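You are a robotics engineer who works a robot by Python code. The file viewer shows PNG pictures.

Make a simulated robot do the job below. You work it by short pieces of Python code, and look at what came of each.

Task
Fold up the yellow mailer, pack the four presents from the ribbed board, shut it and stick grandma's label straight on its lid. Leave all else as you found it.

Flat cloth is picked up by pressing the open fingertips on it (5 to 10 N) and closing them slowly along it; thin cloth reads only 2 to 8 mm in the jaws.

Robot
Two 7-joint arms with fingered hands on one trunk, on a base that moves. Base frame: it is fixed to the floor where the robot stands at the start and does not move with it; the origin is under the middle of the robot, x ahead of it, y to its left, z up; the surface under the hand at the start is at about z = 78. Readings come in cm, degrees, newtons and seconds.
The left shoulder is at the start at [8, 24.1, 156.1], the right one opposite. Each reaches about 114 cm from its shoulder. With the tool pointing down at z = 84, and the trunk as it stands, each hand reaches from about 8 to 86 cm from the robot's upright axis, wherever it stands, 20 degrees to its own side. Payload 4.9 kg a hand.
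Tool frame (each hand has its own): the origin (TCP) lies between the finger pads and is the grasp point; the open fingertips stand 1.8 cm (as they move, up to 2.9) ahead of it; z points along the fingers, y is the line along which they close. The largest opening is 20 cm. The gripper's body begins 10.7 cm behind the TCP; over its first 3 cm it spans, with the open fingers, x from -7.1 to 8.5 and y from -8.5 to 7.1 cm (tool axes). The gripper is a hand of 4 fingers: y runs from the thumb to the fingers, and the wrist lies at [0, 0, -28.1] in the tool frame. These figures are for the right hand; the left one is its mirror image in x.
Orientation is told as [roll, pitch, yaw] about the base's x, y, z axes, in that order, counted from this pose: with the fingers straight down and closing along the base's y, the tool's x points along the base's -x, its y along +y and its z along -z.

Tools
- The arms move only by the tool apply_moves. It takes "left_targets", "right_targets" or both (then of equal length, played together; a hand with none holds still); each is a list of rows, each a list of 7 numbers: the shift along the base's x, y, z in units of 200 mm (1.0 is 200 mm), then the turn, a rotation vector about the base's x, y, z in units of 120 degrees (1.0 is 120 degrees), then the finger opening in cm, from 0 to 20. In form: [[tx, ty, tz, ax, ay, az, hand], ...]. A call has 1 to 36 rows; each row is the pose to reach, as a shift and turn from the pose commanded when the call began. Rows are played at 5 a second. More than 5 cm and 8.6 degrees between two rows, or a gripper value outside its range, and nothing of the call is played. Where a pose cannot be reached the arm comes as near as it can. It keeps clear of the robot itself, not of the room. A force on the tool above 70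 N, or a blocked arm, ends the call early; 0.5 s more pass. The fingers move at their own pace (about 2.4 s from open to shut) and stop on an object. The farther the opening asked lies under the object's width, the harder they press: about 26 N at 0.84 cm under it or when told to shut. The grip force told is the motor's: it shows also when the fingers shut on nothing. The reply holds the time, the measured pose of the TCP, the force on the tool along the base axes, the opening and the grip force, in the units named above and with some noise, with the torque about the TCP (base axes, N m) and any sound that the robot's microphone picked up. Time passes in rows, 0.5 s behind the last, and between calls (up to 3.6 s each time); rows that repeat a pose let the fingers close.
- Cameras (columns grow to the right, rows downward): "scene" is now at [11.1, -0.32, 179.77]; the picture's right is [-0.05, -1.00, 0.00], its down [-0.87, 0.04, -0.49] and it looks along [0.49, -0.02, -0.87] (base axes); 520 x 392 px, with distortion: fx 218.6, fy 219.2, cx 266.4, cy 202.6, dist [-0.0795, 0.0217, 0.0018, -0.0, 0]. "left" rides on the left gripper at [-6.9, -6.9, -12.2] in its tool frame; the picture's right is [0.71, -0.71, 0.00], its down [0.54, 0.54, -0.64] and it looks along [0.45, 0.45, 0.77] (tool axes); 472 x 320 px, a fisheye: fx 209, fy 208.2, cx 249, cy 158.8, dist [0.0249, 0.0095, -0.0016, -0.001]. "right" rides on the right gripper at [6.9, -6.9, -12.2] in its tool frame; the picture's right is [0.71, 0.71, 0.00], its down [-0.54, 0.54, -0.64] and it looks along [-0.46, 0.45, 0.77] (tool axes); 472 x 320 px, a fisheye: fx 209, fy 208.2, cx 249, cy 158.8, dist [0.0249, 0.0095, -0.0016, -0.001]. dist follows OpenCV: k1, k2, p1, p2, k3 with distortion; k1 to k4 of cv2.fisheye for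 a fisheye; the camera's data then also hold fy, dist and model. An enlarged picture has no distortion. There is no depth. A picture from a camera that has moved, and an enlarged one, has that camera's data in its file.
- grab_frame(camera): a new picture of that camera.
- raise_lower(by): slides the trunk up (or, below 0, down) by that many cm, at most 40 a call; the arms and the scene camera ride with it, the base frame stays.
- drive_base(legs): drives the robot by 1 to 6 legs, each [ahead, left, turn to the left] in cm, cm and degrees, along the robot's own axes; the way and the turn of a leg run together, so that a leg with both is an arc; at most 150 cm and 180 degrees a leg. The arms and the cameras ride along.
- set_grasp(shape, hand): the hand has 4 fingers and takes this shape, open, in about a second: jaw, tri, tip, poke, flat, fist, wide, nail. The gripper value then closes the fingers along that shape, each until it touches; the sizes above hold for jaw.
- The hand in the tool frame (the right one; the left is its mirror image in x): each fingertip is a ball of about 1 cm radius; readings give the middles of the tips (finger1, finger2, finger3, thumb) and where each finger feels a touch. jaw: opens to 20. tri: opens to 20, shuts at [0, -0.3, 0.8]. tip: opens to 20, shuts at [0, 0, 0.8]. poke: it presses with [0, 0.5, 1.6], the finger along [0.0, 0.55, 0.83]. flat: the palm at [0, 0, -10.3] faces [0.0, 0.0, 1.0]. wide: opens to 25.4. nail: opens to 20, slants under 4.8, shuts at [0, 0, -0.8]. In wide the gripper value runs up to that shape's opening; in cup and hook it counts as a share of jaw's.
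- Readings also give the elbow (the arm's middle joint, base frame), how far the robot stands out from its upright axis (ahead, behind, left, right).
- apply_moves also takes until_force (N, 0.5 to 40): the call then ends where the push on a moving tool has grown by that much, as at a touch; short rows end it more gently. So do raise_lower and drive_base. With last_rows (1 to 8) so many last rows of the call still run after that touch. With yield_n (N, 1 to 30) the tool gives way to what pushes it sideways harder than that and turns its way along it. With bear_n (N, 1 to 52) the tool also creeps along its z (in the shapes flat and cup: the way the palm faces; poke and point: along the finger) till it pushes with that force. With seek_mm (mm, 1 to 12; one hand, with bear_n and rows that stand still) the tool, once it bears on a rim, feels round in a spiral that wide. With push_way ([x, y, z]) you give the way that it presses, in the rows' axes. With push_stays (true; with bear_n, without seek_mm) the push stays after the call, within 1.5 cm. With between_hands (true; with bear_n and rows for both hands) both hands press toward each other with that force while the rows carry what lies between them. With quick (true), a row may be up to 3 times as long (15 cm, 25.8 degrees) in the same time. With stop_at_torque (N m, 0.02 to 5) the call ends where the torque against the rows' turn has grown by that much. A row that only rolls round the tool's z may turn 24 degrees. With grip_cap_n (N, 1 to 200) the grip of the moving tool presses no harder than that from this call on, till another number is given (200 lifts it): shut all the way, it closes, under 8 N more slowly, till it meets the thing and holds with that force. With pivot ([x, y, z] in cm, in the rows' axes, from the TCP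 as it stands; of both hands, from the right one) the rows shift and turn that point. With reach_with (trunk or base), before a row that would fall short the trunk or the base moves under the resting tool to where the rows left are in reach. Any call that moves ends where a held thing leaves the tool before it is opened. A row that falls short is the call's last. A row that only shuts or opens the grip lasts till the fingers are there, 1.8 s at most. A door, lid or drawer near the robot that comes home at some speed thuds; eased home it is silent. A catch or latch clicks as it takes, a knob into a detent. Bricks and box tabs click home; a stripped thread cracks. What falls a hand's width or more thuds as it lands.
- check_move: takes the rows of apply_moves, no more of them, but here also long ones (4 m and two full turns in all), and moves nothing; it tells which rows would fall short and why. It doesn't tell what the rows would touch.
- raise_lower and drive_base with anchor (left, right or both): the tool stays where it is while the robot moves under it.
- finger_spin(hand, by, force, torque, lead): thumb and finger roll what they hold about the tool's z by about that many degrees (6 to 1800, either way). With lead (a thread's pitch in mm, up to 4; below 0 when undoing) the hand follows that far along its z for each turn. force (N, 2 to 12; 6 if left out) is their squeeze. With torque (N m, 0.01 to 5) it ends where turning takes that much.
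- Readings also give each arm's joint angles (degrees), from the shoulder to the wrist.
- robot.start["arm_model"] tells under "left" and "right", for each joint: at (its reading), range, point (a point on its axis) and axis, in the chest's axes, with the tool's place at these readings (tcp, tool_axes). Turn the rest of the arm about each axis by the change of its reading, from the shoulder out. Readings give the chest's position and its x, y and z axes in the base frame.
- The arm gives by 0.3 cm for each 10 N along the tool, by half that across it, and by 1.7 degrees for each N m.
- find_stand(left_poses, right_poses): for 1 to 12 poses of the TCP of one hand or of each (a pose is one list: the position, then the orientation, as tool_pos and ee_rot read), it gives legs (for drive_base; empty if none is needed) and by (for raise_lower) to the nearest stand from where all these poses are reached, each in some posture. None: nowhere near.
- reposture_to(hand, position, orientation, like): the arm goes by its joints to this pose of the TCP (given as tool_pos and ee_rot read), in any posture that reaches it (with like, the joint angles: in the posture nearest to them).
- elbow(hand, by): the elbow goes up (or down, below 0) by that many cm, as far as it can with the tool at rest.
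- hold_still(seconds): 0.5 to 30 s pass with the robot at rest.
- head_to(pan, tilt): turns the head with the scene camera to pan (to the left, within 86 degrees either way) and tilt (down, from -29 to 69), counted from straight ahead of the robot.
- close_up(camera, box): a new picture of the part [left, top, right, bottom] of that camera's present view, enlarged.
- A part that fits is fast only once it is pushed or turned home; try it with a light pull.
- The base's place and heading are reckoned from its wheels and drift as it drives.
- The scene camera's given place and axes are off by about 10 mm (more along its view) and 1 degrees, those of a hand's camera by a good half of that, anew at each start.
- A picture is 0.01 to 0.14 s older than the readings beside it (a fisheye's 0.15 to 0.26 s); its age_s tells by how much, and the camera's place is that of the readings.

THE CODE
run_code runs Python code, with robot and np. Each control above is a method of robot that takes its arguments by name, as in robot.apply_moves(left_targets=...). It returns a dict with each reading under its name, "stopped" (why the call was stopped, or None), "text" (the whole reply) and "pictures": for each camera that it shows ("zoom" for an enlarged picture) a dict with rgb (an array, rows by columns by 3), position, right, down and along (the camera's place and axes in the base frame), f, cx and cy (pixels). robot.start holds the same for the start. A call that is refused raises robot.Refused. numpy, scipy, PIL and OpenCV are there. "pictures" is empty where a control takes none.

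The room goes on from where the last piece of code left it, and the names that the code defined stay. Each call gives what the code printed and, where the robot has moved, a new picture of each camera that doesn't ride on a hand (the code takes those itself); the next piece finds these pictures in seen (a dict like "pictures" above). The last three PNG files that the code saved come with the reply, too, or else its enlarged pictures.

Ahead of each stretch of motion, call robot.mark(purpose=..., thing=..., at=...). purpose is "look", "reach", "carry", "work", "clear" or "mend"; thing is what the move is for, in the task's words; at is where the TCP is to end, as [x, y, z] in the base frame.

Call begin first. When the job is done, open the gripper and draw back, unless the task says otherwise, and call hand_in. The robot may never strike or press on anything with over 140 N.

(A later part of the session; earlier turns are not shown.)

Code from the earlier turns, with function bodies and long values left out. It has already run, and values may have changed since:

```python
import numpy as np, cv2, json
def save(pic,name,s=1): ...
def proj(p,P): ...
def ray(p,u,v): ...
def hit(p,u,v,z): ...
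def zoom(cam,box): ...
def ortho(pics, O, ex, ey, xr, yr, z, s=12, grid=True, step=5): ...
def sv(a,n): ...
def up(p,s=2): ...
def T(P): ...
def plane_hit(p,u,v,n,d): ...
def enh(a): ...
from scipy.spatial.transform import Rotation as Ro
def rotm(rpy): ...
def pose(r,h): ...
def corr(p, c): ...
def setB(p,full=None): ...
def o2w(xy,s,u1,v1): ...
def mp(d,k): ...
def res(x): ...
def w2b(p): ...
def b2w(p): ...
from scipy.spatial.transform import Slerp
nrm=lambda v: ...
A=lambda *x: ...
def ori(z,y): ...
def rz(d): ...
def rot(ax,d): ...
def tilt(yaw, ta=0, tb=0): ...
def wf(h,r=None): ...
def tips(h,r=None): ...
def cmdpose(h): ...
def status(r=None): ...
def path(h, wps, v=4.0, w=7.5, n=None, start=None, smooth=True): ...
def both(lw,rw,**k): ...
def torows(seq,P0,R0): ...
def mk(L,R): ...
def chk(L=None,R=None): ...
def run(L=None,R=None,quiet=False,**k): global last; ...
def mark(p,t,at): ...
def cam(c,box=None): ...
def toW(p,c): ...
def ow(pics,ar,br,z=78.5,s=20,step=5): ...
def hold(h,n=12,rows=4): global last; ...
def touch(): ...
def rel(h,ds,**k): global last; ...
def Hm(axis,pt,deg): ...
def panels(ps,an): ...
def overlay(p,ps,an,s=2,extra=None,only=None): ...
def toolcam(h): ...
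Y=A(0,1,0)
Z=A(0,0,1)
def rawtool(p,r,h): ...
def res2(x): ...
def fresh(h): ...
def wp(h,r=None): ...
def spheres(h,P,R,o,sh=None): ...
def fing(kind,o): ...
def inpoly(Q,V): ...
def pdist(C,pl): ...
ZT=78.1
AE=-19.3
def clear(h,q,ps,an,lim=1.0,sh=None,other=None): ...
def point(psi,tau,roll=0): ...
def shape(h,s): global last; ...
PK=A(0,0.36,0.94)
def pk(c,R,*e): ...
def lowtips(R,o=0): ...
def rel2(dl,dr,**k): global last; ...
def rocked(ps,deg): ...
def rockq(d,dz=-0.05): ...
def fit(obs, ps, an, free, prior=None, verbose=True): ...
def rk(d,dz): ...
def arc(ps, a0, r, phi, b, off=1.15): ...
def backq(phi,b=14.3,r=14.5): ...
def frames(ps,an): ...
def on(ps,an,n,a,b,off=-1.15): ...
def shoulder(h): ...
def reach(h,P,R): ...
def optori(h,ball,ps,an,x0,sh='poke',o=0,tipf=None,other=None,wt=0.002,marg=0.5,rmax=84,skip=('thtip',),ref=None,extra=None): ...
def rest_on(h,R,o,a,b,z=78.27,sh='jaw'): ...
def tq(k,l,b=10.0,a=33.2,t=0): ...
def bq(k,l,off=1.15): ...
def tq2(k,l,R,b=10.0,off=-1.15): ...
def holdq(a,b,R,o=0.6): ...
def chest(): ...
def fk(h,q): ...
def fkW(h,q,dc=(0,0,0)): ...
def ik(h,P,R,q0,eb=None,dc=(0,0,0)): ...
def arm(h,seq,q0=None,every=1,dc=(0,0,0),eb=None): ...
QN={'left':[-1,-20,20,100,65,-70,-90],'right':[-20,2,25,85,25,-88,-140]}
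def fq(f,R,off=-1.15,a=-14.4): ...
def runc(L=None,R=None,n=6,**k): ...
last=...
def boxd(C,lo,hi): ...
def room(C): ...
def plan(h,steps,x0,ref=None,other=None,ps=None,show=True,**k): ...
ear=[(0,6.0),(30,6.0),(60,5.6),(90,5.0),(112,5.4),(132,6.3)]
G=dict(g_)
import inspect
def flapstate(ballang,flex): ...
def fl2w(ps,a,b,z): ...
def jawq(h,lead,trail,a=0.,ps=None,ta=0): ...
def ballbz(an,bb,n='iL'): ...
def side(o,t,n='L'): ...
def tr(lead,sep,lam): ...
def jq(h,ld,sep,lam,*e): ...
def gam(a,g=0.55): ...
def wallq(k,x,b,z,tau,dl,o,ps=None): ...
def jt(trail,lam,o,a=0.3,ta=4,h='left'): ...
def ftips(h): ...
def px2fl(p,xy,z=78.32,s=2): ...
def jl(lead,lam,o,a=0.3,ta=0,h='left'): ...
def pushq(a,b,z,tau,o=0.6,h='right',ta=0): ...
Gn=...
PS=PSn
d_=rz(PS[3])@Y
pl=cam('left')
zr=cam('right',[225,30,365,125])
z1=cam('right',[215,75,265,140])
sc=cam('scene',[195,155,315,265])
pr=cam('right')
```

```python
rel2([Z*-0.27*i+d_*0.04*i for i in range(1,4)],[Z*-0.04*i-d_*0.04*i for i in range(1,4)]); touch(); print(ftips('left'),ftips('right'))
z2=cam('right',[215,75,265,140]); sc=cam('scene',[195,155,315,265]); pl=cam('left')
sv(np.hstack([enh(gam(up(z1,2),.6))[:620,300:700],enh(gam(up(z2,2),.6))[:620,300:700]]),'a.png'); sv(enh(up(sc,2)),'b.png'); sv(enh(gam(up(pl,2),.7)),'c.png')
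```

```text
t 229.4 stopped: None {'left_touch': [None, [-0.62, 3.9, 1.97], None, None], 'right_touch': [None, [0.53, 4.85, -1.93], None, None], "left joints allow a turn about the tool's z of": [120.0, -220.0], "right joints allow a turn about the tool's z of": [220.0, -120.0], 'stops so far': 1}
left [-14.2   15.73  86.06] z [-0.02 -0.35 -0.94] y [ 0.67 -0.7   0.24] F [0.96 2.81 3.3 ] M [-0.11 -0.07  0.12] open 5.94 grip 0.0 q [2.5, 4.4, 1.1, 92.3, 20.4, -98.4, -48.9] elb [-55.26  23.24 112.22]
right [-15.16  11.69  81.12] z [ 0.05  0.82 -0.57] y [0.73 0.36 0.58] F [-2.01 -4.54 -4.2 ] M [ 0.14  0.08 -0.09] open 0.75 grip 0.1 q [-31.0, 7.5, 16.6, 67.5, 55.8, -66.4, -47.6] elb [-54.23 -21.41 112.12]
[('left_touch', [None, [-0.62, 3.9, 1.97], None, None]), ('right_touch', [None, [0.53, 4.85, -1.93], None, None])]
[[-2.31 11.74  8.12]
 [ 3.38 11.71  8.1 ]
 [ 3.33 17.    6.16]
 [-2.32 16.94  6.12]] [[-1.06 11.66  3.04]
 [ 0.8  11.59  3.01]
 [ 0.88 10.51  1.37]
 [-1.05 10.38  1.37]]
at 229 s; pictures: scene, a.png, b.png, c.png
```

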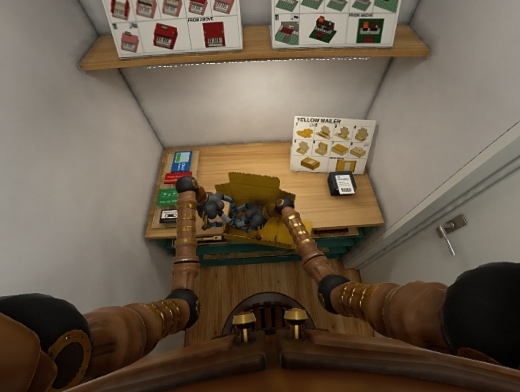

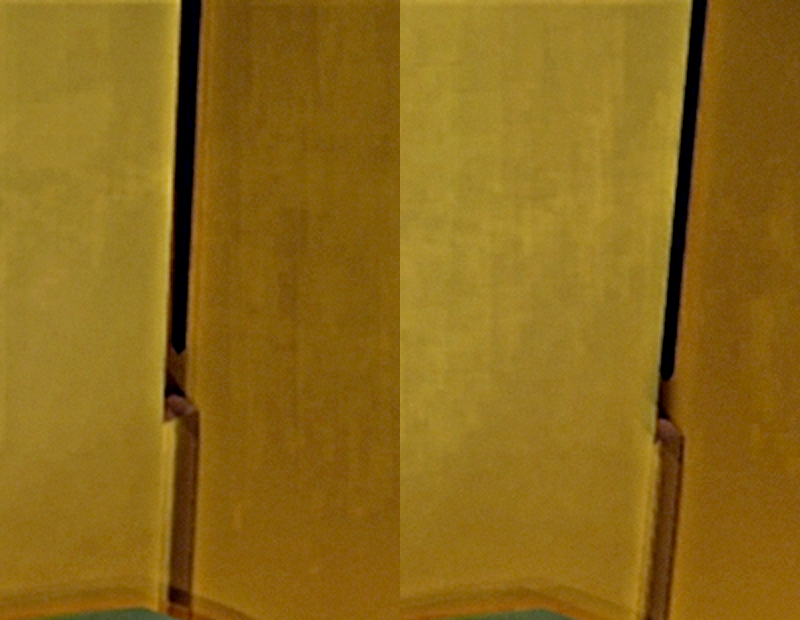

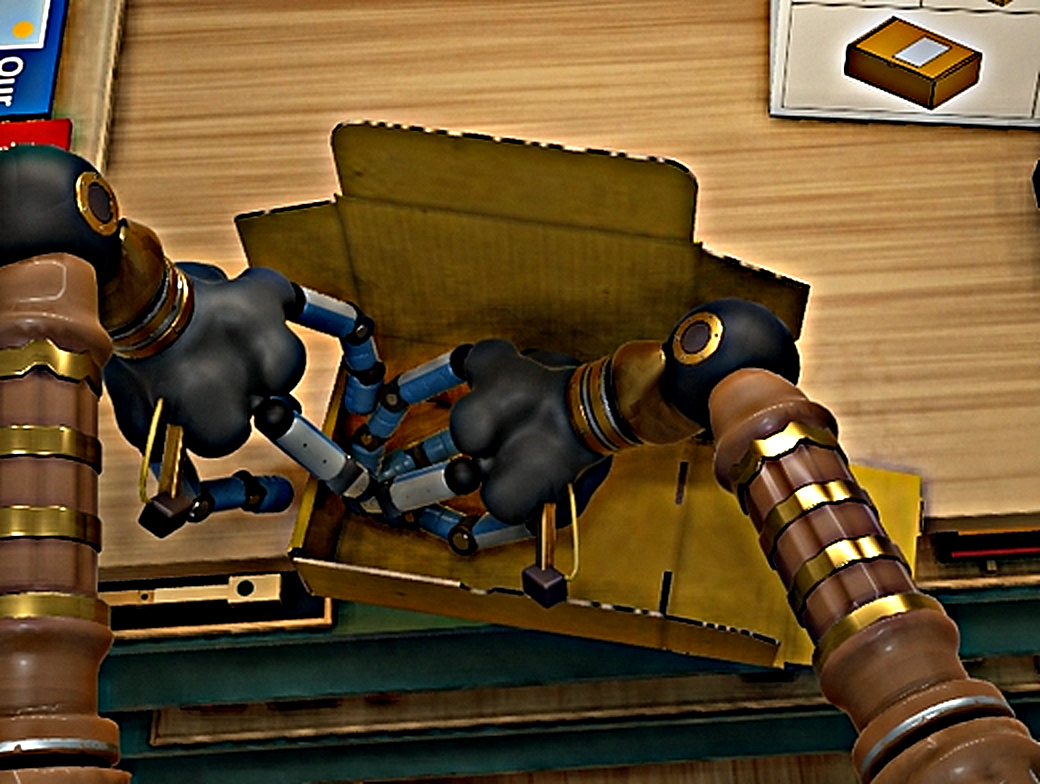

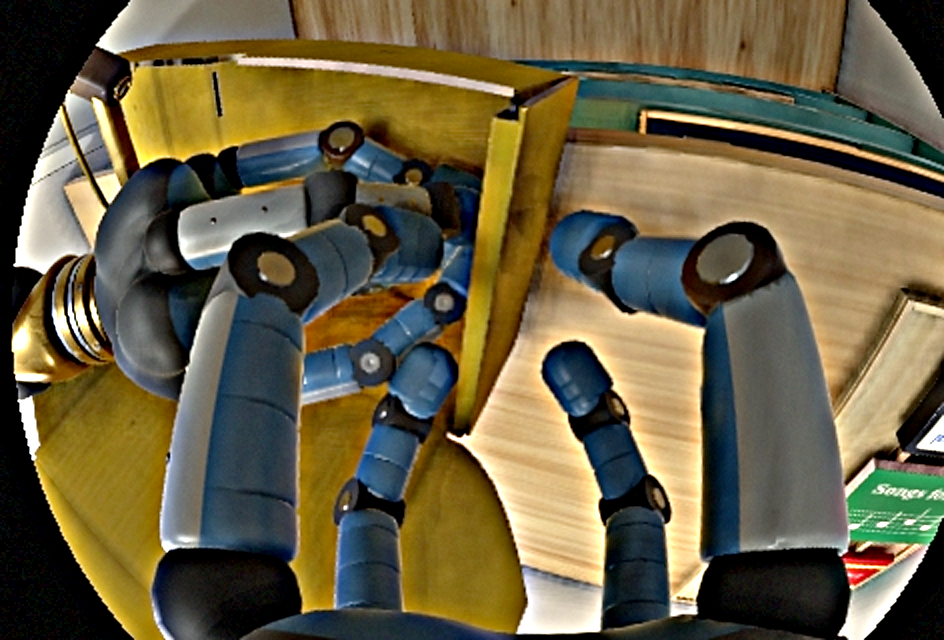

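```python
pr=cam('right')
PSn,Gn=fit([(sc,2,[('f',6,(311,592)),('f',5,(294,560)),('oL',1,(289,549)),('wL',5,(235,216)),('wR',5,(809,286)),('iR',2,(921,477)),('efR',4,(773,666)),('f',(1,5),(640,612)),('f',4,(460,585)),('l',2,(335,197)),('l',1,(700,241))]),
 (pl,2,[('f',5,(516,92)),('oL',1,(526,106)),('oL',0,(577,77)),('rL',1,(494,118)),('oL',2,(467,434)),('f',4,(238,60))])],PS+A(-1.5,0.8,0,-9),{**Gn,**side(90,180)},['a','b','yaw','k','f','oL','l'],prior={'k':3,'f':3,'oL':6,'l':3})
pn_=panels((0,0,0,0),Gn); print(pn_['rL'][:2],pn_['iL'][1])
PS=PSn; G.update(k=Gn['k'],l=Gn['l'],f=Gn['f']); print(ftips('left'),ftips('right'))
sv(overlay(pl,PS,Gn,2),'a.png'); sv(overlay(sc,PS,Gn,2),'b.png')
```

```text
{'a': (-17.16, 0.1), 'b': (3.06, 0.0), 'yaw': (-13.0, 0.1), 'k': (87.43, 1.7), 'f': (86.6, 0.7), 'oL': (90.21, 0.7), 'l': (-2.2, 2.6)} rms cm 0.08
[[-7.7  12.37  7.85]
 [-7.7  11.72  7.85]] [-7.36 11.75  0.17]
[[-2.3   9.55  8.12]
 [ 3.31 10.46  8.1 ]
 [ 2.39 15.68  6.16]
 [-3.17 14.68  6.12]] [[-1.05  9.68  3.04]
 [ 0.8   9.92  3.01]
 [ 1.05  8.86  1.37]
 [-0.83  8.42  1.37]]
at 229 s; pictures: a.png, b.png
```

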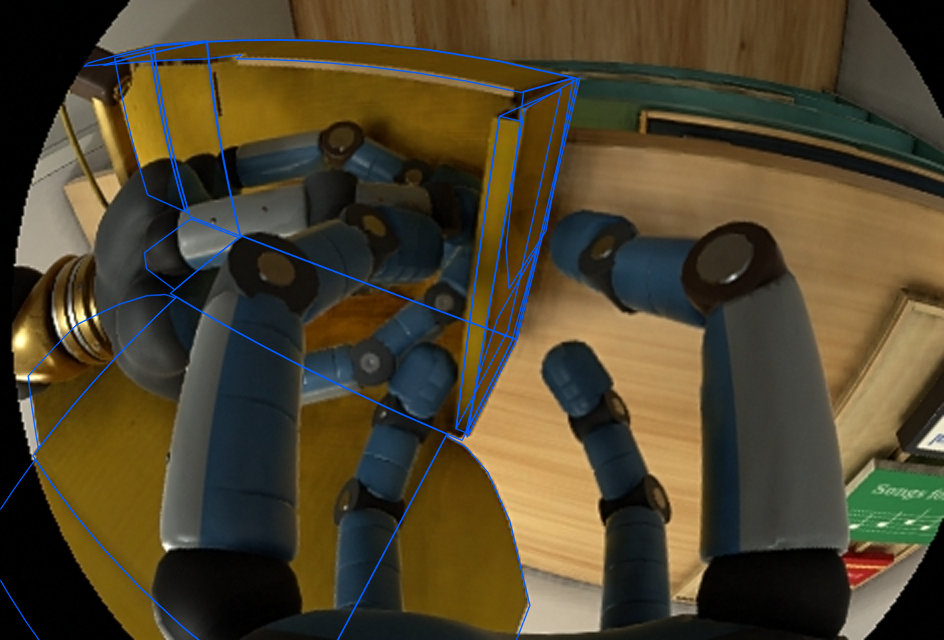

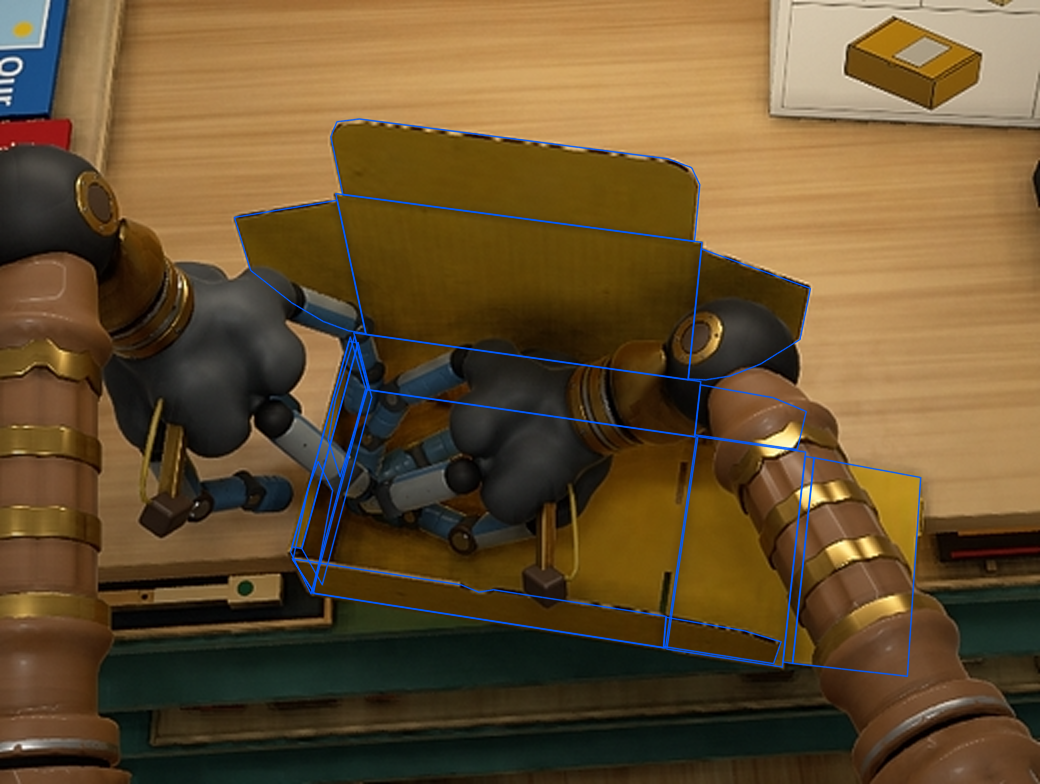

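```python
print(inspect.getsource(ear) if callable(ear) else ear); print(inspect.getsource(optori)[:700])
def ang(R):
    z=R[:,2]; psi=np.degrees(np.arctan2(z[1],z[0])); tau=np.degrees(np.arccos(-z[2])); Rr_=point(psi,tau).T@R; return np.round([psi,tau,np.degrees(np.arctan2(Rr_[1,0],Rr_[0,0]))]).astype(int)
PS0=A(-15.98,-0.58,78.25,-0.26)
for nme in ['Wf','Wk','Wn','sw','back','wps','pre','rel_']:
    v_=globals()[nme]; print(nme)
    try:
        for w in v_: print('  ',np.round(w[0]+w[1]@PK-PS0[:3],1),ang(w[1]))
    except Exception as e_: print('  ?',str(v_)[:200])
```

```text
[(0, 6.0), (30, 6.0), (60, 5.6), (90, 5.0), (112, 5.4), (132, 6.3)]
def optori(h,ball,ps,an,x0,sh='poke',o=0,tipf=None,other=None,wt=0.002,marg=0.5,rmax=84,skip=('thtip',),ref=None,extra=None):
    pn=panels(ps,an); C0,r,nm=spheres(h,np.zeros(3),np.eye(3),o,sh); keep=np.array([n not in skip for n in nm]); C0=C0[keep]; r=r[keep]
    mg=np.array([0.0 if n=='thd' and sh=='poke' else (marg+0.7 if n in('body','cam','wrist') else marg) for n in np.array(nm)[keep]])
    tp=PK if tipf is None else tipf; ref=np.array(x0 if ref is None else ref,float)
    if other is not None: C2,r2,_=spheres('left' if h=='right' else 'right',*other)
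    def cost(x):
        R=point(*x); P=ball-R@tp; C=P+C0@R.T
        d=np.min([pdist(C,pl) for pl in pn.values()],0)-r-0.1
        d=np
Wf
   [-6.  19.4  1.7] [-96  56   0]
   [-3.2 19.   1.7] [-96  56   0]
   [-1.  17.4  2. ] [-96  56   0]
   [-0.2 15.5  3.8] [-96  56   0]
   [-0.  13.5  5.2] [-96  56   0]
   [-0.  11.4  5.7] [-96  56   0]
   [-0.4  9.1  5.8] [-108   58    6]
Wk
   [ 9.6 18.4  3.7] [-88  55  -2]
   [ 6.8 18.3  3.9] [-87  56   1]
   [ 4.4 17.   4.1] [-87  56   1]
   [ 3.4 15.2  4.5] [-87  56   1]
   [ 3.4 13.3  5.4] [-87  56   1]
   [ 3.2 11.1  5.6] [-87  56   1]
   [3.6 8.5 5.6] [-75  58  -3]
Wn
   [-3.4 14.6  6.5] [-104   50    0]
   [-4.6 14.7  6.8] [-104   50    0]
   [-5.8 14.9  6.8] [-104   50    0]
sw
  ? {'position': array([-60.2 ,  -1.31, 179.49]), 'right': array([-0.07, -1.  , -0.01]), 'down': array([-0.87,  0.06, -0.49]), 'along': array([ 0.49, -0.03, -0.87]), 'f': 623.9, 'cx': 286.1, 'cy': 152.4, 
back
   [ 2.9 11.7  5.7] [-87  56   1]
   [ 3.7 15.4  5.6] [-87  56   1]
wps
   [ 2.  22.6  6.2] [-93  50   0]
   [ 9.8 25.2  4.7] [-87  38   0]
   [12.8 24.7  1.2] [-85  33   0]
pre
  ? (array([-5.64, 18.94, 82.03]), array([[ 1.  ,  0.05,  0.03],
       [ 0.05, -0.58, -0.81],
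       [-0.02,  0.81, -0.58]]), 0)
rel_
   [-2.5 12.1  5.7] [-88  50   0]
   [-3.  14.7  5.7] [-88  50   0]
at 229 s; pictures: none, as the robot has not moved
```

```python
GL={'oL':90,'rL':88,'iL':92,'efL':90,'ekL':90}; G.update(GL); G['wL']=6
Pl,Rl_=wp('left')
Wt=[(Pl+A(0,0.2,1.3),Rl_,6.0,1.3),jl((11.6,9.9),20,6.0,0.6)+(1.5,),jl((12.1,9.6),20,6.0,0.6)+(1,),jl((12.08,9.0),20,6.0,0.6)+(.6,),jl((12.05,7.95),20,6.0,0.6)+(.4,)]
Pn,Rn=wp('right')
Wr=[(Pn+A(-0.6,-2.5,0.3),Rn,0.8,2),pushq(0.3,0,4,55,0.8),pushq(0.6,-14,5.2,55,0.8),pushq(2.5,-21.5,6.0,55,0.8),pushq(6,-24.5,6.0,55,0.8)]
La,Ra=both(Wt,Wr)
for l_,r_ in zip(La,Ra): print({k:v for k,v in clear('left',l_,PS,G,lim=.5,other=r_).items() if k[:2] not in('rL','iL','oL','ef','ek')},clear('right',r_,PS,G,lim=.7))
print(clear('right',Ra[-1],PS,G,lim=2,sh='poke'))
```

```text
{'hands:f2tip-f2m': 2.0} {'floor:f3m': 0.5, 'floor:f3d': 0.4, 'floor:f3tip': 0.5, 'floor:thm': 0.5, 'floor:thd': 0.4, 'floor:thtip': 0.5, 'k:body': -0.6, 'l:body': -0.6, 'table:f3d': 0.7}
{} {'k:body': 0.2, 'l:body': 0.1}
{} {}
{} {}
{} {}
{} {}
{} {}
{} {}
{} {}
{} {}
{}
at 229 s; pictures: none, as the robot has not moved
```

```python
Wr=[pushq(-0.3,7.3,2.8,55,0.8)+(2,),pushq(0.0,0,4,55,0.8),pushq(0.6,-14,5.2,55,0.8),pushq(2.5,-21.5,6.0,55,0.8),pushq(6,-24.5,6.0,55,0.8)]
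La,Ra=both(Wt,Wr)
print([clear('right',r_,PS,G,lim=.5,other=l_) for l_,r_ in zip(La,Ra)][:4])
robot.mark(purpose='work',thing='press mailer left wall tabs home',at=[round(float(x),1) for x in w2b(La[-1][0])])
run(La,Ra); touch(); print(ftips('left'))
pr=cam('right'); pl=cam('left'); sc=cam('scene',[195,155,325,265])
sv(overlay(pr,PS,G,2),'a.png'); sv(overlay(pl,PS,G,2),'b.png'); sv(overlay(sc,PS,G,2),'c.png')
```

```text
[{'hands:f1m-f1tip': 1.4}, {}, {}, {}]
t 232.6 stopped: None {'left_touch': [[-3.88, -0.59, 1.89], [0.3, 3.73, 1.85], None, None], "left joints allow a turn about the tool's z of": [110.0, -230.0], "right joints allow a turn about the tool's z of": [230.0, -110.0], 'heard': 'click, click', 'stops so far': 1}
left [-13.19  17.63  87.02] z [-0.09 -0.35 -0.93] y [ 0.53 -0.81  0.25] F [-4.37  1.2  29.6 ] M [-0.83  0.21 -0.14] open 5.95 grip 0.1 q [4.3, 8.8, 1.4, 88.0, 20.3, -103.2, -60.3] elb [-52.13  23.64 112.29]
right [-16.88 -22.48  84.97] z [ 0.19  0.8  -0.57] y [0.78 0.24 0.58] F [-0.62  0.36  0.2 ] M [ 0.01  0.02 -0.02] open 0.76 grip 0.0 q [-18.6, 2.0, 45.2, 80.0, 51.6, -96.0, -60.3] elb [-58.25 -26.73 111.39]
[('left_touch', [[-3.88, -0.59, 1.89], [0.3, 3.73, 1.85], None, None])]
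[[-2.41 12.04  9.12]
 [ 3.13 12.    9.05]
 [ 3.28 17.23  7.09]
 [-2.37 17.22  7.05]]
at 233 s; pictures: scene, a.png, b.png, c.png
```

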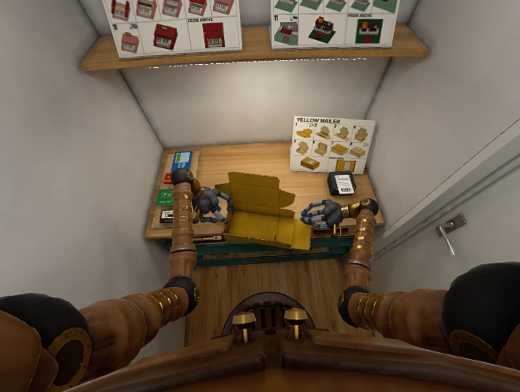

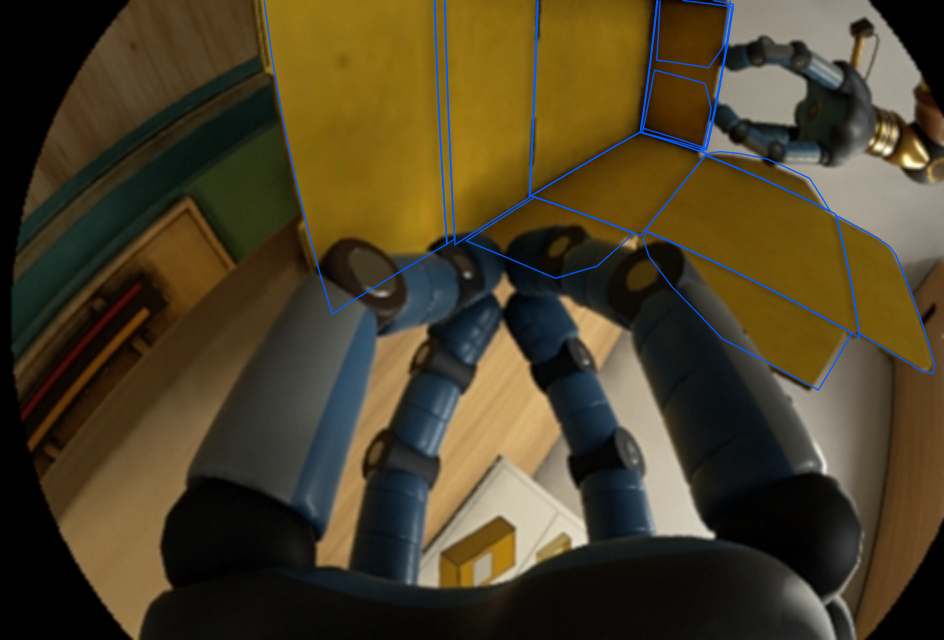

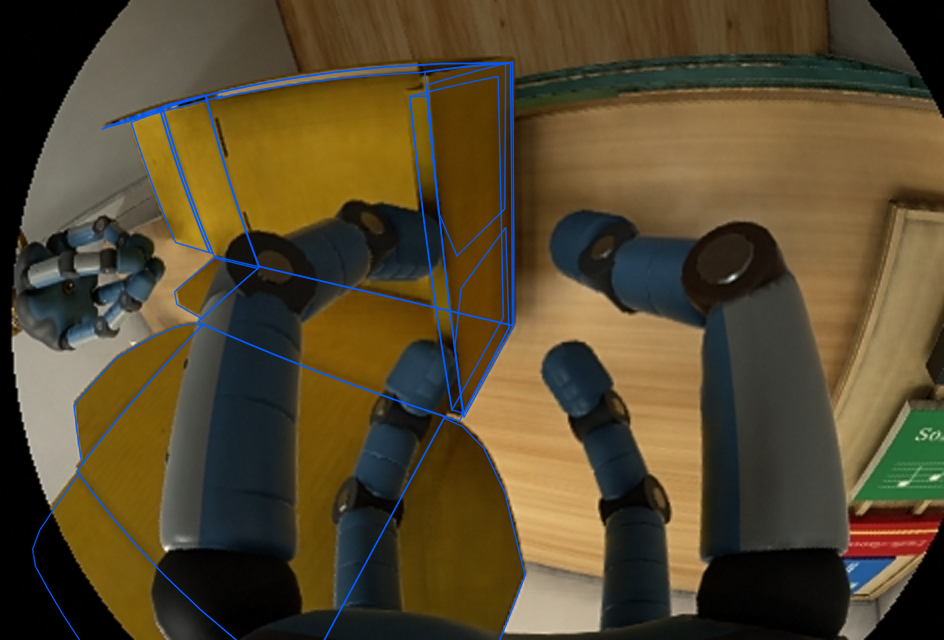

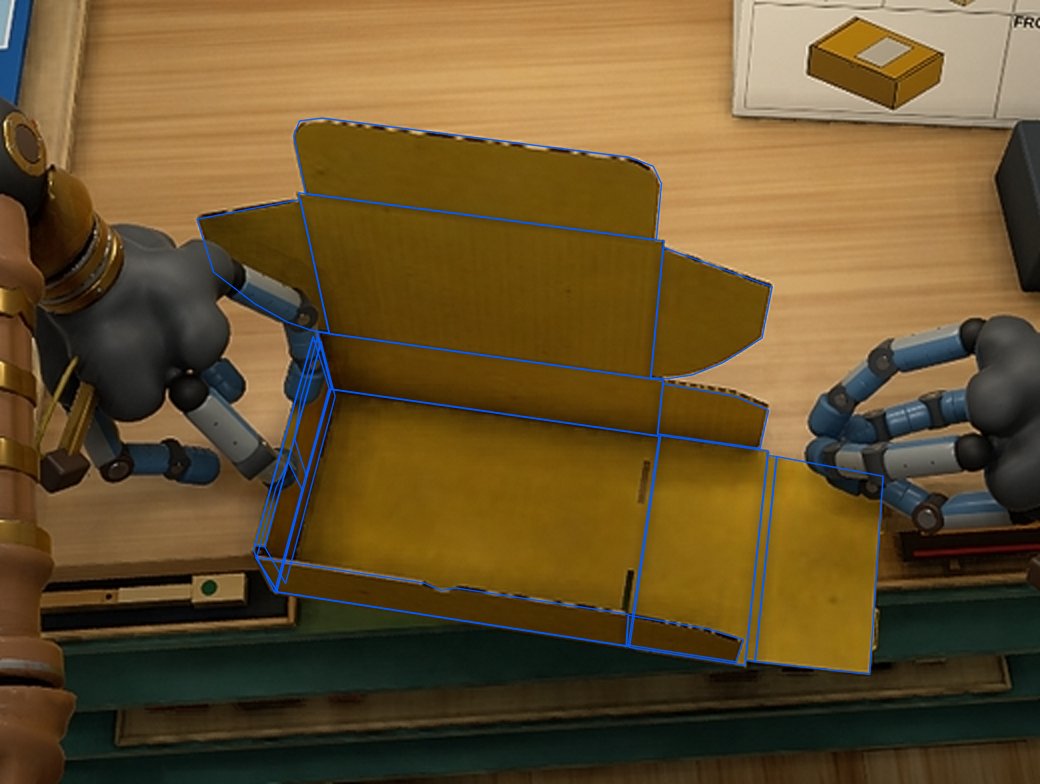

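```python
mark('reach','mailer right back ear',fl2w(PS,9.7,-18.3,2.8))
shape('right','poke')
HQ=jt((2.5,1.1),25,4.0,1.5,0)
print(clear('left',HQ,PS,G,lim=2))
Wl=[jl((11.6,11.5),20,5.5,0.6),jl((6,12.3),22,4.5,0.9),jt((4.5,8.5),24,4.0,1.3,0),jt((2.5,2.2),25,4.0,1.5,0)+(3,)]
La=path('left',Wl)
print([clear('left',q,PS,G,lim=.8) for q in La])
QN['right']=last['right_joint angles']
def earsteps(n,lst,base):
    o=[]
    for e_,rad,zz in lst:
        an_={**base,n:e_}; o.append((an_,on(PS,an_,n,(8+zz)*(1 if n[1]=='k' else -1),(12.17+rad)*(1 if n[2]=='L' else -1))))
    return o
EL=[(0,6.0,2.6),(30,6.0,2.8),(60,5.6,3.3),(90,5.0,4.3),(112,5.4,5.2),(133,6.2,5.5)]
stK=earsteps('ekR',EL,G)
WK=plan('right',stK,(74,56,0),other=HQ,ref=(74,56,0))
```

```text
{'floor:f1tip': 1.8, 'floor:f2tip': 1.8, 'floor:f3m': 1.8, 'floor:f3d': 0.4, 'floor:f3tip': 0.0, 'floor:thm': 1.8, 'floor:thd': 0.4, 'floor:thtip': 0.0, 'k:f2p': 1.6, 'k:f2m': 0.9, 'k:f3p': 0.6, 'k:f3m': 0.4, 'l:f2p': 0.9, 'l:f2m': 0.7, 'l:body': 0.7, 'l:f3p': 1.0, 'wL:body': 0.9, 'table:f3tip': 0.3}
[{}, {}, {}, {}, {'l:f3m': 0.7}, {'k:f3p': 0.7, 'k:f3m': 0.5, 'l:f2m': 0.8, 'l:body': 0.7}]
[-12.22 -16.73  80.8 ] [74.38 59.07  0.6 ] 0.02 {'ekR:thd': 0.0} [  -2    7   25   65   55  -86 -108] 
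[-15.23 -15.8   81.14] [74.03 55.9  -0.16] 0.0 {} [   1    1   17   74   56  -84 -103] 
[-16.97 -13.37  81.74] [74.03 55.9  -0.16] 0.0 {} [ -11   -2   25   79   58  -81 -100] 
[-17.04 -10.64  82.77] [74.03 55.9  -0.16] 0.0 {} [-14  -4  24  82  59 -79 -97] 
[-16.95  -8.5   83.69] [74.03 55.9  -0.16] 0.0 {} [-16  -5  22  84  59 -77 -94] 
[-16.28  -6.16  83.98] [63.54 57.88  4.71] 0.28 {} [-11 -10  12  88  62 -63 -82]
at 234 s; pictures: scene
```

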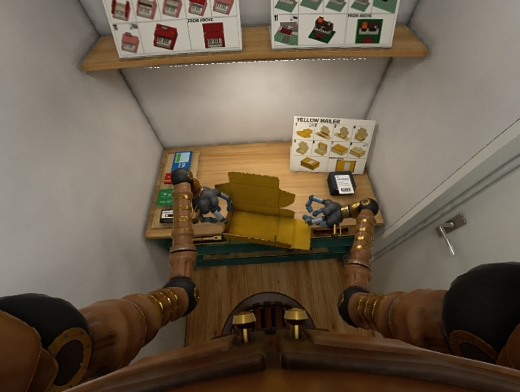

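```python
HQ=jt((2.5,1.1),25,4.0,0.7,0)
Wl=[jl((11.8,10.2),20,6.0,0.6)+(2,),jl((11.2,11.8),20,5.5,0.6),jl((6,12.3),22,4.5,0.6),jt((4.5,8.5),24,4.0,0.7,0),jt((2.5,1.9),25,4.0,0.7,0)+(3,),jt((2.5,0.35),25,4.0,0.7,0)+(0.8,)]
RK=WK[0][1]
Wr=[pk(fl2w(PS,9.6,-22.5,3.8),RK),pk(fl2w(PS,10.2,-18.4,2.7),RK,2)]
La,Ra=both(Wl,Wr)
print([clear('right',q,PS,G,lim=.5) for q in Ra][-5:])
robot.mark(purpose='reach',thing='mailer floor (hold) and right back ear',at=[round(float(x),1) for x in w2b(Ra[-1][0])])
run(La,Ra); touch(); print(ftips('left'),ftips('right')[3])
pr=cam('right'); sc=cam('scene',[195,155,325,265])
sv(overlay(pr,PS,G,2),'a.png'); sv(overlay(sc,PS,G,2),'c.png')
```

```text
[{}, {}, {}, {}, {}]
t 236.5 stopped: None {'left_touch': [None, None, [1.99, -0.48, 1.63], [0.52, -2.31, 1.46]], "left joints allow a turn about the tool's z of": [120.0, -220.0], "right joints allow a turn about the tool's z of": [330.0, -60.0], 'stops so far': 1}
left [-16.26   4.02  80.54] z [-0.09 -0.39 -0.92] y [ 0.55 -0.79  0.28] F [-4.65  0.18 21.6 ] M [0.27 0.18 0.07] open 4.01 grip 0.0 q [-4.5, 6.0, -4.5, 81.7, 24.0, -89.5, -48.9] elb [-54.35  21.81 112.35]
right [-11.85 -17.96  81.27] z [ 0.23  0.83 -0.51] y [0.15 0.49 0.86] F [ 0.26 -0.76  0.3 ] M [0.03 0.   0.01] open 0.0 grip 0.1 q [-15.8, 8.9, 42.7, 65.3, 51.6, -88.6, -109.6] elb [-53.11 -25.75 112.26]
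[('left_touch', [None, None, [1.99, -0.48, 1.63], [0.52, -2.31, 1.46]])]
[[-1.28 -1.13  2.4 ]
 [ 2.82 -1.11  2.4 ]
 [ 2.49  2.48  1.16]
 [-0.86  2.36  1.32]] [ 10.11 -18.62   2.5 ]
at 237 s; pictures: scene, a.png, c.png
```

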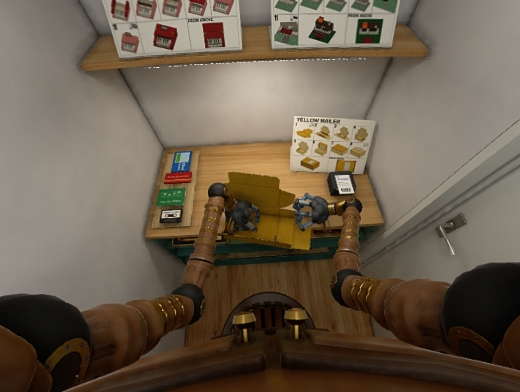

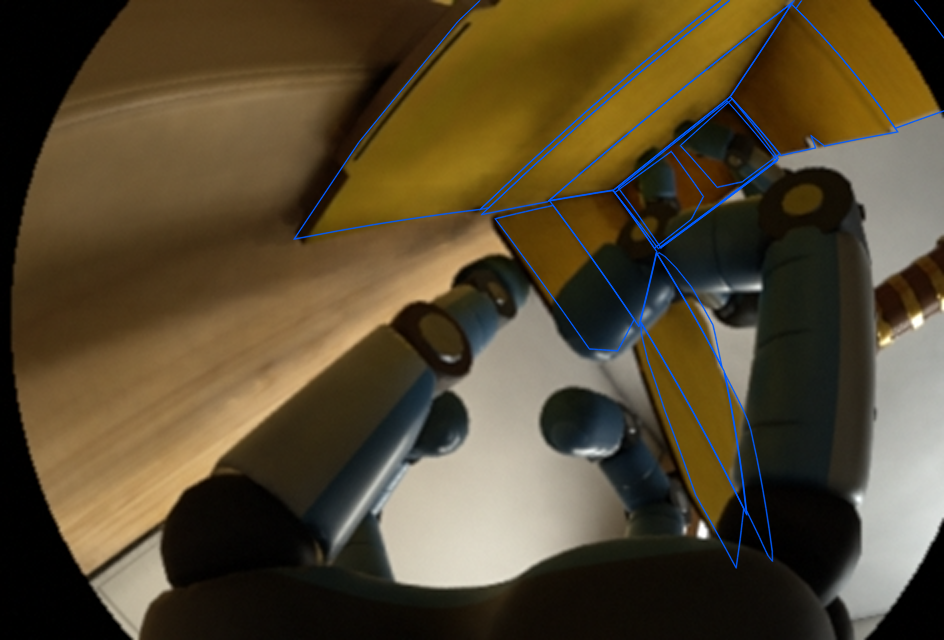

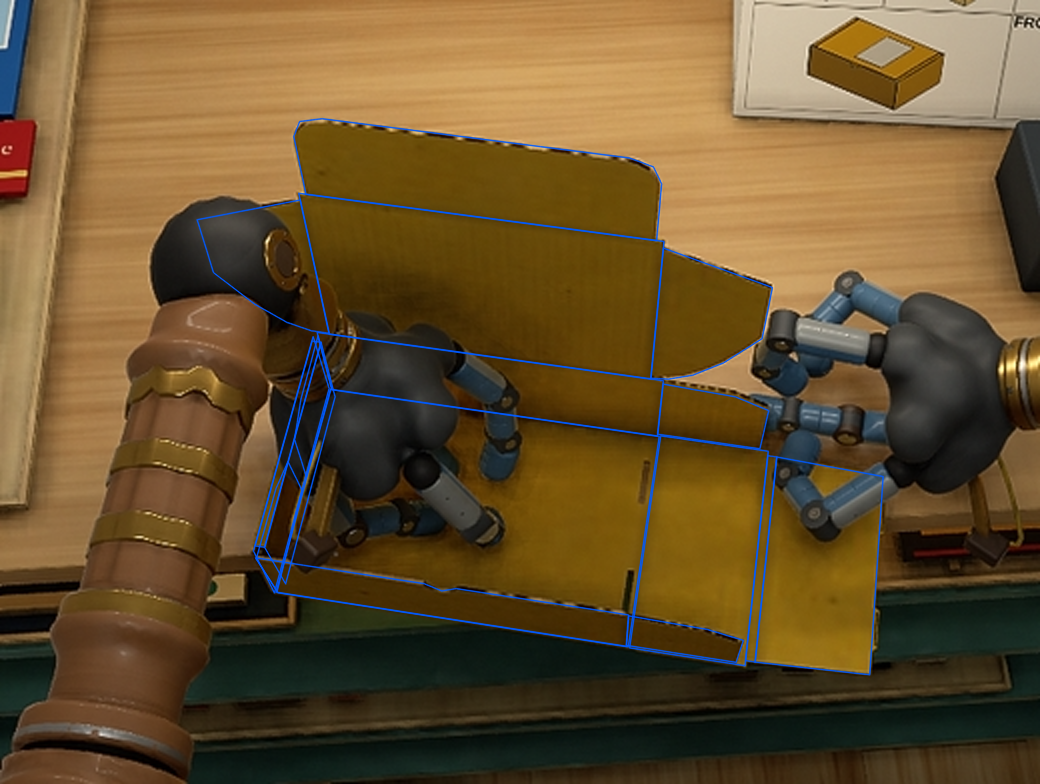

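```python
def dense_clear(h,W,sts,key,lim=.35,other=None):
    for i in range(len(W)-1):
        for u in (0.33,0.66):
            q=(W[i][0]*(1-u)+W[i+1][0]*u,Slerp([0,1],Ro.from_matrix([W[i][1],W[i+1][1]]))(u).as_matrix(),0)
            an_={**sts[i][0],key:sts[i][0][key]*(1-u)+sts[i+1][0][key]*u}
            c_={k:v for k,v in clear(h,q,PS,an_,lim=lim,other=other).items() if not k.endswith('thtip')}
            if c_: print(i,u,c_)
dense_clear('right',WK,stK,'ekR',other=HQ)
mark('work','fold mailer right back ear',WK[-1][0])
run(None,path('right',[w+(1.8,) for w in WK[:4]])); touch()
pl=cam('left'); sc=cam('scene',[195,155,325,265])
sv(overlay(pl,PS,stK[3][0],2),'a.png'); sv(overlay(sc,PS,stK[3][0],2),'c.png')
```

```text
0 0.33 {'ekR:thd': 0.1, 'wR:f2m': 0.3}
0 0.66 {'ekR:thd': 0.3}
t 238.2 stopped: None {'left_touch': [None, None, [2.66, -0.63, 1.79], [0.58, -2.81, 1.76]], 'right_touch': [None, None, None, [0.63, -0.09, 1.93]], "right joints allow a turn about the tool's z of": [260.0, -70.0], 'stops so far': 1}
left [-16.03   4.    80.9 ] z [-0.09 -0.39 -0.92] y [ 0.55 -0.79  0.28] F [-0.09 -5.28 29.8 ] M [0.26 0.05 0.07] open 3.96 grip 0.0 q [-4.6, 6.2, -4.6, 82.0, 24.0, -89.6, -48.7] elb [-54.17  21.45 112.07]
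right [-17.59 -11.54  83.09] z [ 0.23  0.79 -0.56] y [0.14 0.54 0.83] F [ 0.04 -0.98  0.1 ] M [-0.03  0.01  0.  ] open 0.0 grip 0.1 q [-25.6, -5.6, 32.9, 83.1, 60.3, -76.9, -95.9] elb [-63.16 -27.87 111.4 ]
[('left_touch', [None, None, [2.66, -0.63, 1.79], [0.58, -2.81, 1.76]]), ('right_touch', [None, None, None, [0.63, -0.09, 1.93]])]
at 238 s; pictures: scene, a.png, c.png
```

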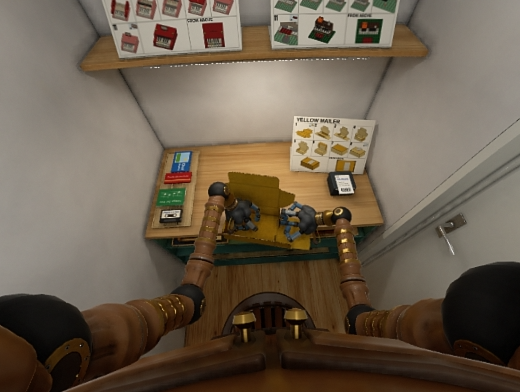

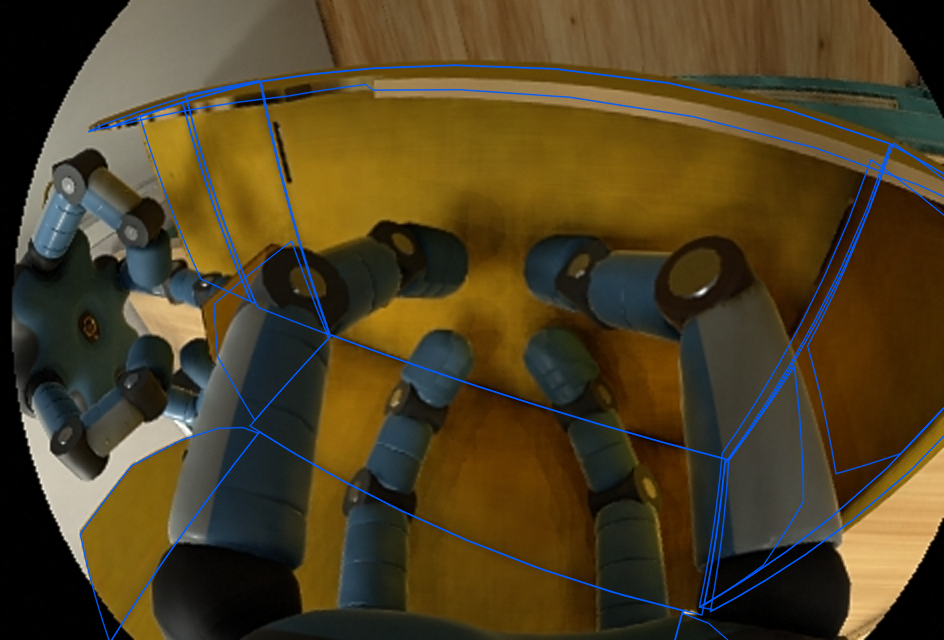

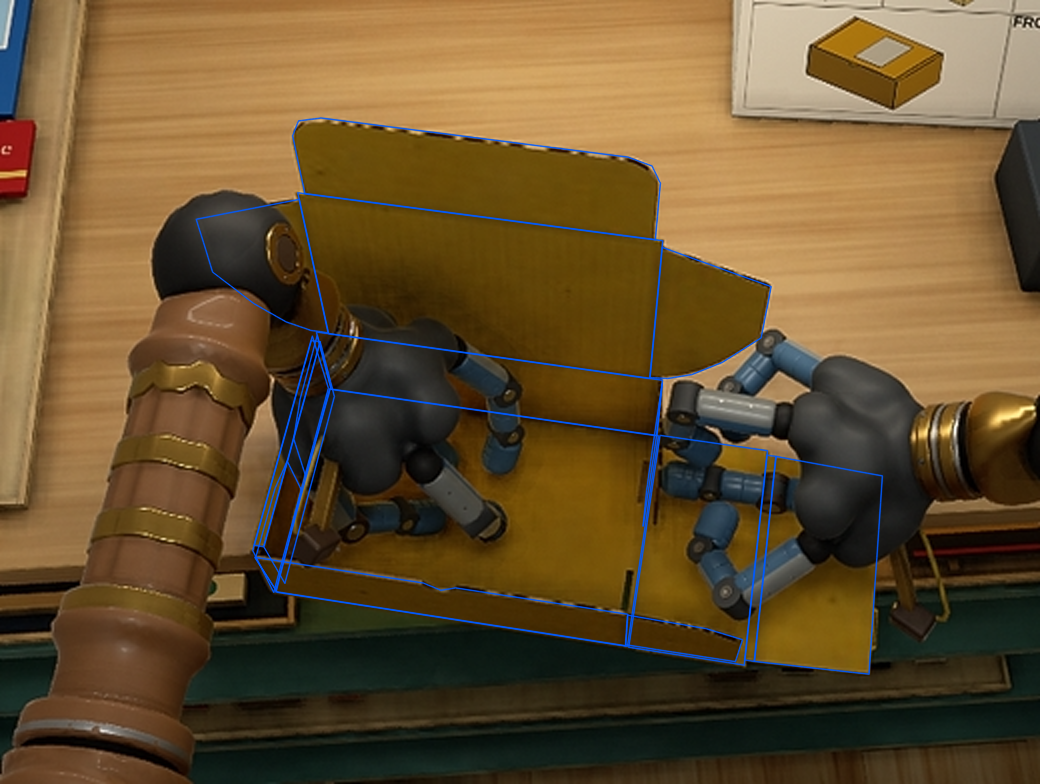

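```python
QN['right']=last['right_joint angles']
stK2=earsteps('ekR',[(112,5.4,5.0),(137,6.2,5.3)],G)
WK2=plan('right',stK2,(74,56,0),other=HQ,ref=(74,56,0))
G1={**G,'ekR':87}
stF=earsteps('efR',[(0,6.2,2.0),(30,6.2,2.0),(55,6.2,2.4),(75,6.5,3.8),(92,6.6,5.0),(112,6.6,5.6),(137,6.6,5.8)],G1)
WF=plan('right',stF,(80,56,0),other=HQ,ref=(80,56,0))
dense_clear('right',WF,stF,'efR',other=HQ)
Wb=[pk(fl2w(PS,3.1,-11.3,5.3),WK[3][1],2.5),pk(fl2w(PS,2.6,-15,5.3),WK[3][1]),pk(fl2w(PS,-2.5,-21.5,4.6),WF[0][1]),pk(fl2w(PS,-8.8,-22.4,2.8),WF[0][1]),pk(fl2w(PS,-10.2,-19.3,2.1),WF[0][1],2.5)]
for q in path('right',Wb,start=WK2[-1]): print(np.round(q[0],1),clear('right',q,PS,G1,lim=.5))
```

```text
[-16.96  -8.49  83.49] [74. 56.  0.] 0.0 {} [-19  -5  24  83  59 -76 -94] 
[-15.96  -5.86  83.77] [61.09 54.9   8.74] 0.5 {} [-11 -10  10  90  57 -60 -72] 
[-30.32 -12.76  80.18] [77.57 58.84 -3.01] 0.05 {'efR:thd': 0.0} [  -3  -16   16   87   64  -82 -110] 
[-27.1  -13.24  80.37] [79.99 56.18 -0.19] 0.0 {} [  -3  -11   17   85   60  -85 -106] 
[-24.55 -12.34  80.91] [80.02 55.86  0.05] 0.0 {} [  -5   -9   17   84   59  -84 -104] 
[-22.72 -11.01  82.4 ] [80.02 55.86  0.05] 0.0 {} [  -7   -8   17   85   59  -84 -101] 
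[-21.73  -9.32  83.63] [80.02 55.86  0.05] 0.0 {} [ -9  -7  17  86  59 -83 -98] 
[-21.33  -7.03  84.23] [77.95 57.05  1.58] 0.02 {} [-10  -9  15  88  60 -79 -94] 
[-21.92  -4.18  84.36] [88.25 42.48 10.51] 0.74 {} [-23  -6  18  93  44 -84 -76] 
0 0.33 {'efR:thd': 0.2}
0 0.66 {'efR:thd': 0.3}
5 0.33 {'f:f1d': 0.3, 'ekR:f3m': -0.1, 'ekR:f3d': -0.6}
5 0.66 {'f:f1m': 0.3, 'f:f1d': 0.1, 'efR:f1d': 0.2, 'ekR:f3m': -0.4, 'ekR:f3d': -0.3}
[-16.5  -7.2  83.9] {'k:f3d': 0.2, 'ekR:f3d': -0.0, 'ekR:f3tip': -0.1, 'ekR:thm': -0.9, 'ekR:thd': 0.0}
[-16.7  -8.4  83.8] {'ekR:thm': -0.1, 'ekR:thd': -0.9}
[-17.2 -10.4  83.8] {'ekR:thd': -0.4, 'ekR:thtip': -1.0}
[-18.9 -14.1  83.8] {}
[-21.8 -17.2  83.4] {}
[-25.3 -18.3  82.9] {}
[-29.6 -18.   81.8] {}
[-31.3 -17.2  81. ] {}
[-31.6 -14.4  80.5] {}
at 238 s; pictures: none, as the robot has not moved
```

```python
for x0 in [(95,58,-6),(95,50,0),(90,45,8)]:
    QN['right']=[-9,-7,17,86,59,-83,-98]
    W_=plan('right',stF[-1:],x0,other=HQ,ref=x0); W_=[WF[4],(WF[5][0],Slerp([0,1],Ro.from_matrix([WF[4][1],W_[0][1]]))(.6).as_matrix(),0),W_[0]]
    W_[1]=pk(stF[5][1],W_[1][1]); print(clear('right',W_[1],PS,stF[5][0],lim=.3)); dense_clear('right',W_,stF[4:],'efR',other=HQ)
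    if x0[1]==58: WFe=W_
```

```text
[-21.92  -4.18  84.36] [ 91.13  63.32 -11.76] 0.16 {} [ -58   -2   62   76   64  -89 -117] 
{'efR:thtip': 0.2, 'ekR:f3m': 0.1, 'ekR:f3d': -0.4, 'wR:f3p': -0.1, 'wR:f3m': -0.5}
0 0.66 {'wR:f3m': 0.1}
1 0.33 {'ekR:f3m': -0.0, 'ekR:f3d': -0.3, 'wR:f3p': 0.2, 'wR:f3m': -0.2}
1 0.66 {'wR:f3m': 0.2}
[-21.92  -4.18  84.36] [93.7  46.5  -9.83] 0.24 {} [ -40   -3   37   88   48  -88 -104] 
{'efR:thtip': 0.2, 'ekR:f3m': 0.3, 'ekR:f3d': -0.1, 'wR:f3p': -0.1, 'wR:f3m': -0.4}
0 0.66 {'ekR:f3d': 0.2, 'wR:f3p': 0.1, 'wR:f3m': -0.4}
1 0.33 {'l:f3m': 0.2, 'wR:f3p': 0.3, 'wR:f3m': -0.0}
[-21.92  -4.18  84.36] [89.96 42.61 10.52] 0.03 {} [-26  -5  22  92  44 -85 -78] 
{'efR:thtip': 0.2, 'ekR:f3m': 0.2, 'ekR:f3d': -0.2, 'wR:f3p': 0.1, 'wR:f3m': -0.3}
1 0.33 {'ekR:f3m': -0.4, 'ekR:f3d': -0.7, 'wR:f3p': 0.3, 'wR:f3m': -0.1}
1 0.66 {'ekR:f3m': -0.1, 'ekR:f3d': 0.1, 'wR:f3m': 0.2}
at 238 s; pictures: none, as the robot has not moved
```

```python
def gridsearch(h,sts,psis,taus,rolls,other=None,top=8,skip=('thtip',)):
    C0,r,nm=spheres(h,np.zeros(3),np.eye(3),0,'poke'); keep=np.array([n not in skip for n in nm]); C0=C0[keep]; r=r[keep]; nm=np.array(nm)[keep]
    bonus=np.where(nm=='thd',0.5,0); out=[]; pns=[panels(PS,s[0]) for s in sts]
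    for ps_ in psis:
        for ta_ in taus:
            for ro_ in rolls:
                R=point(ps_,ta_,ro_); m=9
                for (an_,c_),pn in zip(sts,pns):
                    C=c_-R@PK+C0@R.T
                    d=np.min([pdist(C,p_) for p_ in pn.values()],0)-r-.1+bonus
                    d=np.minimum(d,np.hypot(np.maximum(C[:,2]-ZT,0),np.maximum(AE-C[:,0],0))-r); m=min(m,d.min())
                    if m<-.3: break
                out.append((round(float(m),2),ps_,ta_,ro_))
    out.sort(reverse=True); return out[:top]
for lst in ([(92,5.8,5.2),(112,5.8,5.8),(125,6.0,6.0),(134,6.2,6.0)],):
    st_=earsteps('efR',lst,G1); print(gridsearch('right',st_,range(55,106,10),range(30,76,9),range(-45,46,15),top=14))
```

```text
[(1.29, 75, 39, -45), (1.27, 85, 39, -45), (1.25, 95, 30, -30), (1.25, 75, 30, -45), (1.24, 75, 48, -45), (1.23, 85, 30, -45), (1.22, 85, 48, -30), (1.19, 85, 39, -30), (1.11, 95, 30, -45), (1.08, 105, 30, -15), (1.08, 75, 57, -45), (1.05, 85, 30, -30), (1.0, 95, 39, -30), (0.97, 85, 57, -30)]
at 238 s; pictures: none, as the robot has not moved
```

```python
stF=earsteps('efR',[(0,6.2,2.0),(30,6.2,2.0),(55,6.0,2.5),(75,5.8,3.9),(92,5.8,5.0),(112,5.8,5.6),(137,6.2,5.8)],G1)
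oris=[(78,58,-3),(80,55,-5),(80,52,-14),(80,50,-26),(80,50,-34),(80,50,-38),(80,50,-38)]
WF=[pk(s_[1],point(*o__)) for s_,o__ in zip(stF,oris)]
for w,s_ in zip(WF,stF): print({k:v for k,v in clear('right',w,PS,s_[0],lim=.6,other=HQ).items() if not k.endswith('thtip')})
dense_clear('right',WF,stF,'efR',other=HQ)
R1_=path('right',[w+(1.8,) for w in WK2])
R2_=path('right',[pk(fl2w(PS,3.3,-11.0,5.3),WK2[-1][1],2.5),pk(fl2w(PS,2.6,-15,5.3),WK[3][1]),pk(fl2w(PS,-2.5,-21.5,4.6),WF[0][1]),pk(fl2w(PS,-8.8,-22.4,2.8),WF[0][1]),pk(fl2w(PS,-10.2,-18.8,2.1),WF[0][1],2.5)],start=R1_[-1])
run(None,R1_,quiet=True); pl0=cam('left')
mark('reach','mailer right front ear',R2_[-1][0])
run(None,R2_); touch()
pl=cam('left'); sc=cam('scene',[195,155,325,265]); pr=cam('right')
sv(overlay(pl,PS,G1,2),'a.png'); sv(overlay(sc,PS,G1,2),'c.png'); sv(overlay(pr,PS,G1,2),'b.png')
```

```text
{'efR:f2d': 0.5, 'efR:f2tip': 0.4, 'efR:thd': 0.0}
{'efR:thd': 0.4}
{}
{}
{}
{}
{}
0 0.33 {'efR:thd': 0.1}
0 0.66 {'efR:thd': 0.3}
t 241.8 stopped: None {'left_touch': [None, None, [2.69, -0.48, 1.84], [0.6, -2.87, 1.73]], "right joints allow a turn about the tool's z of": [280.0, -60.0], 'stops so far': 1}
left [-15.88   3.77  80.86] z [-0.08 -0.39 -0.92] y [ 0.55 -0.79  0.28] F [-0.95 -6.48 29.6 ] M [ 0.25 -0.09  0.05] open 4.04 grip 0.2 q [-4.6, 6.2, -4.6, 82.2, 24.0, -89.6, -48.8] elb [-54.4   21.71 111.68]
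right [-31.83 -13.66  80.72] z [ 0.18  0.83 -0.53] y [0.06 0.53 0.85] F [0.68 1.34 0.2 ] M [0.   0.02 0.  ] open 0.0 grip 0.0 q [-25.6, -21.5, 28.5, 89.5, 71.8, -74.2, -106.3] elb [-74.21 -32.58 113.02]
[('left_touch', [None, None, [2.69, -0.48, 1.84], [0.6, -2.87, 1.73]])]
at 242 s; pictures: scene, a.png, c.png, b.png
```

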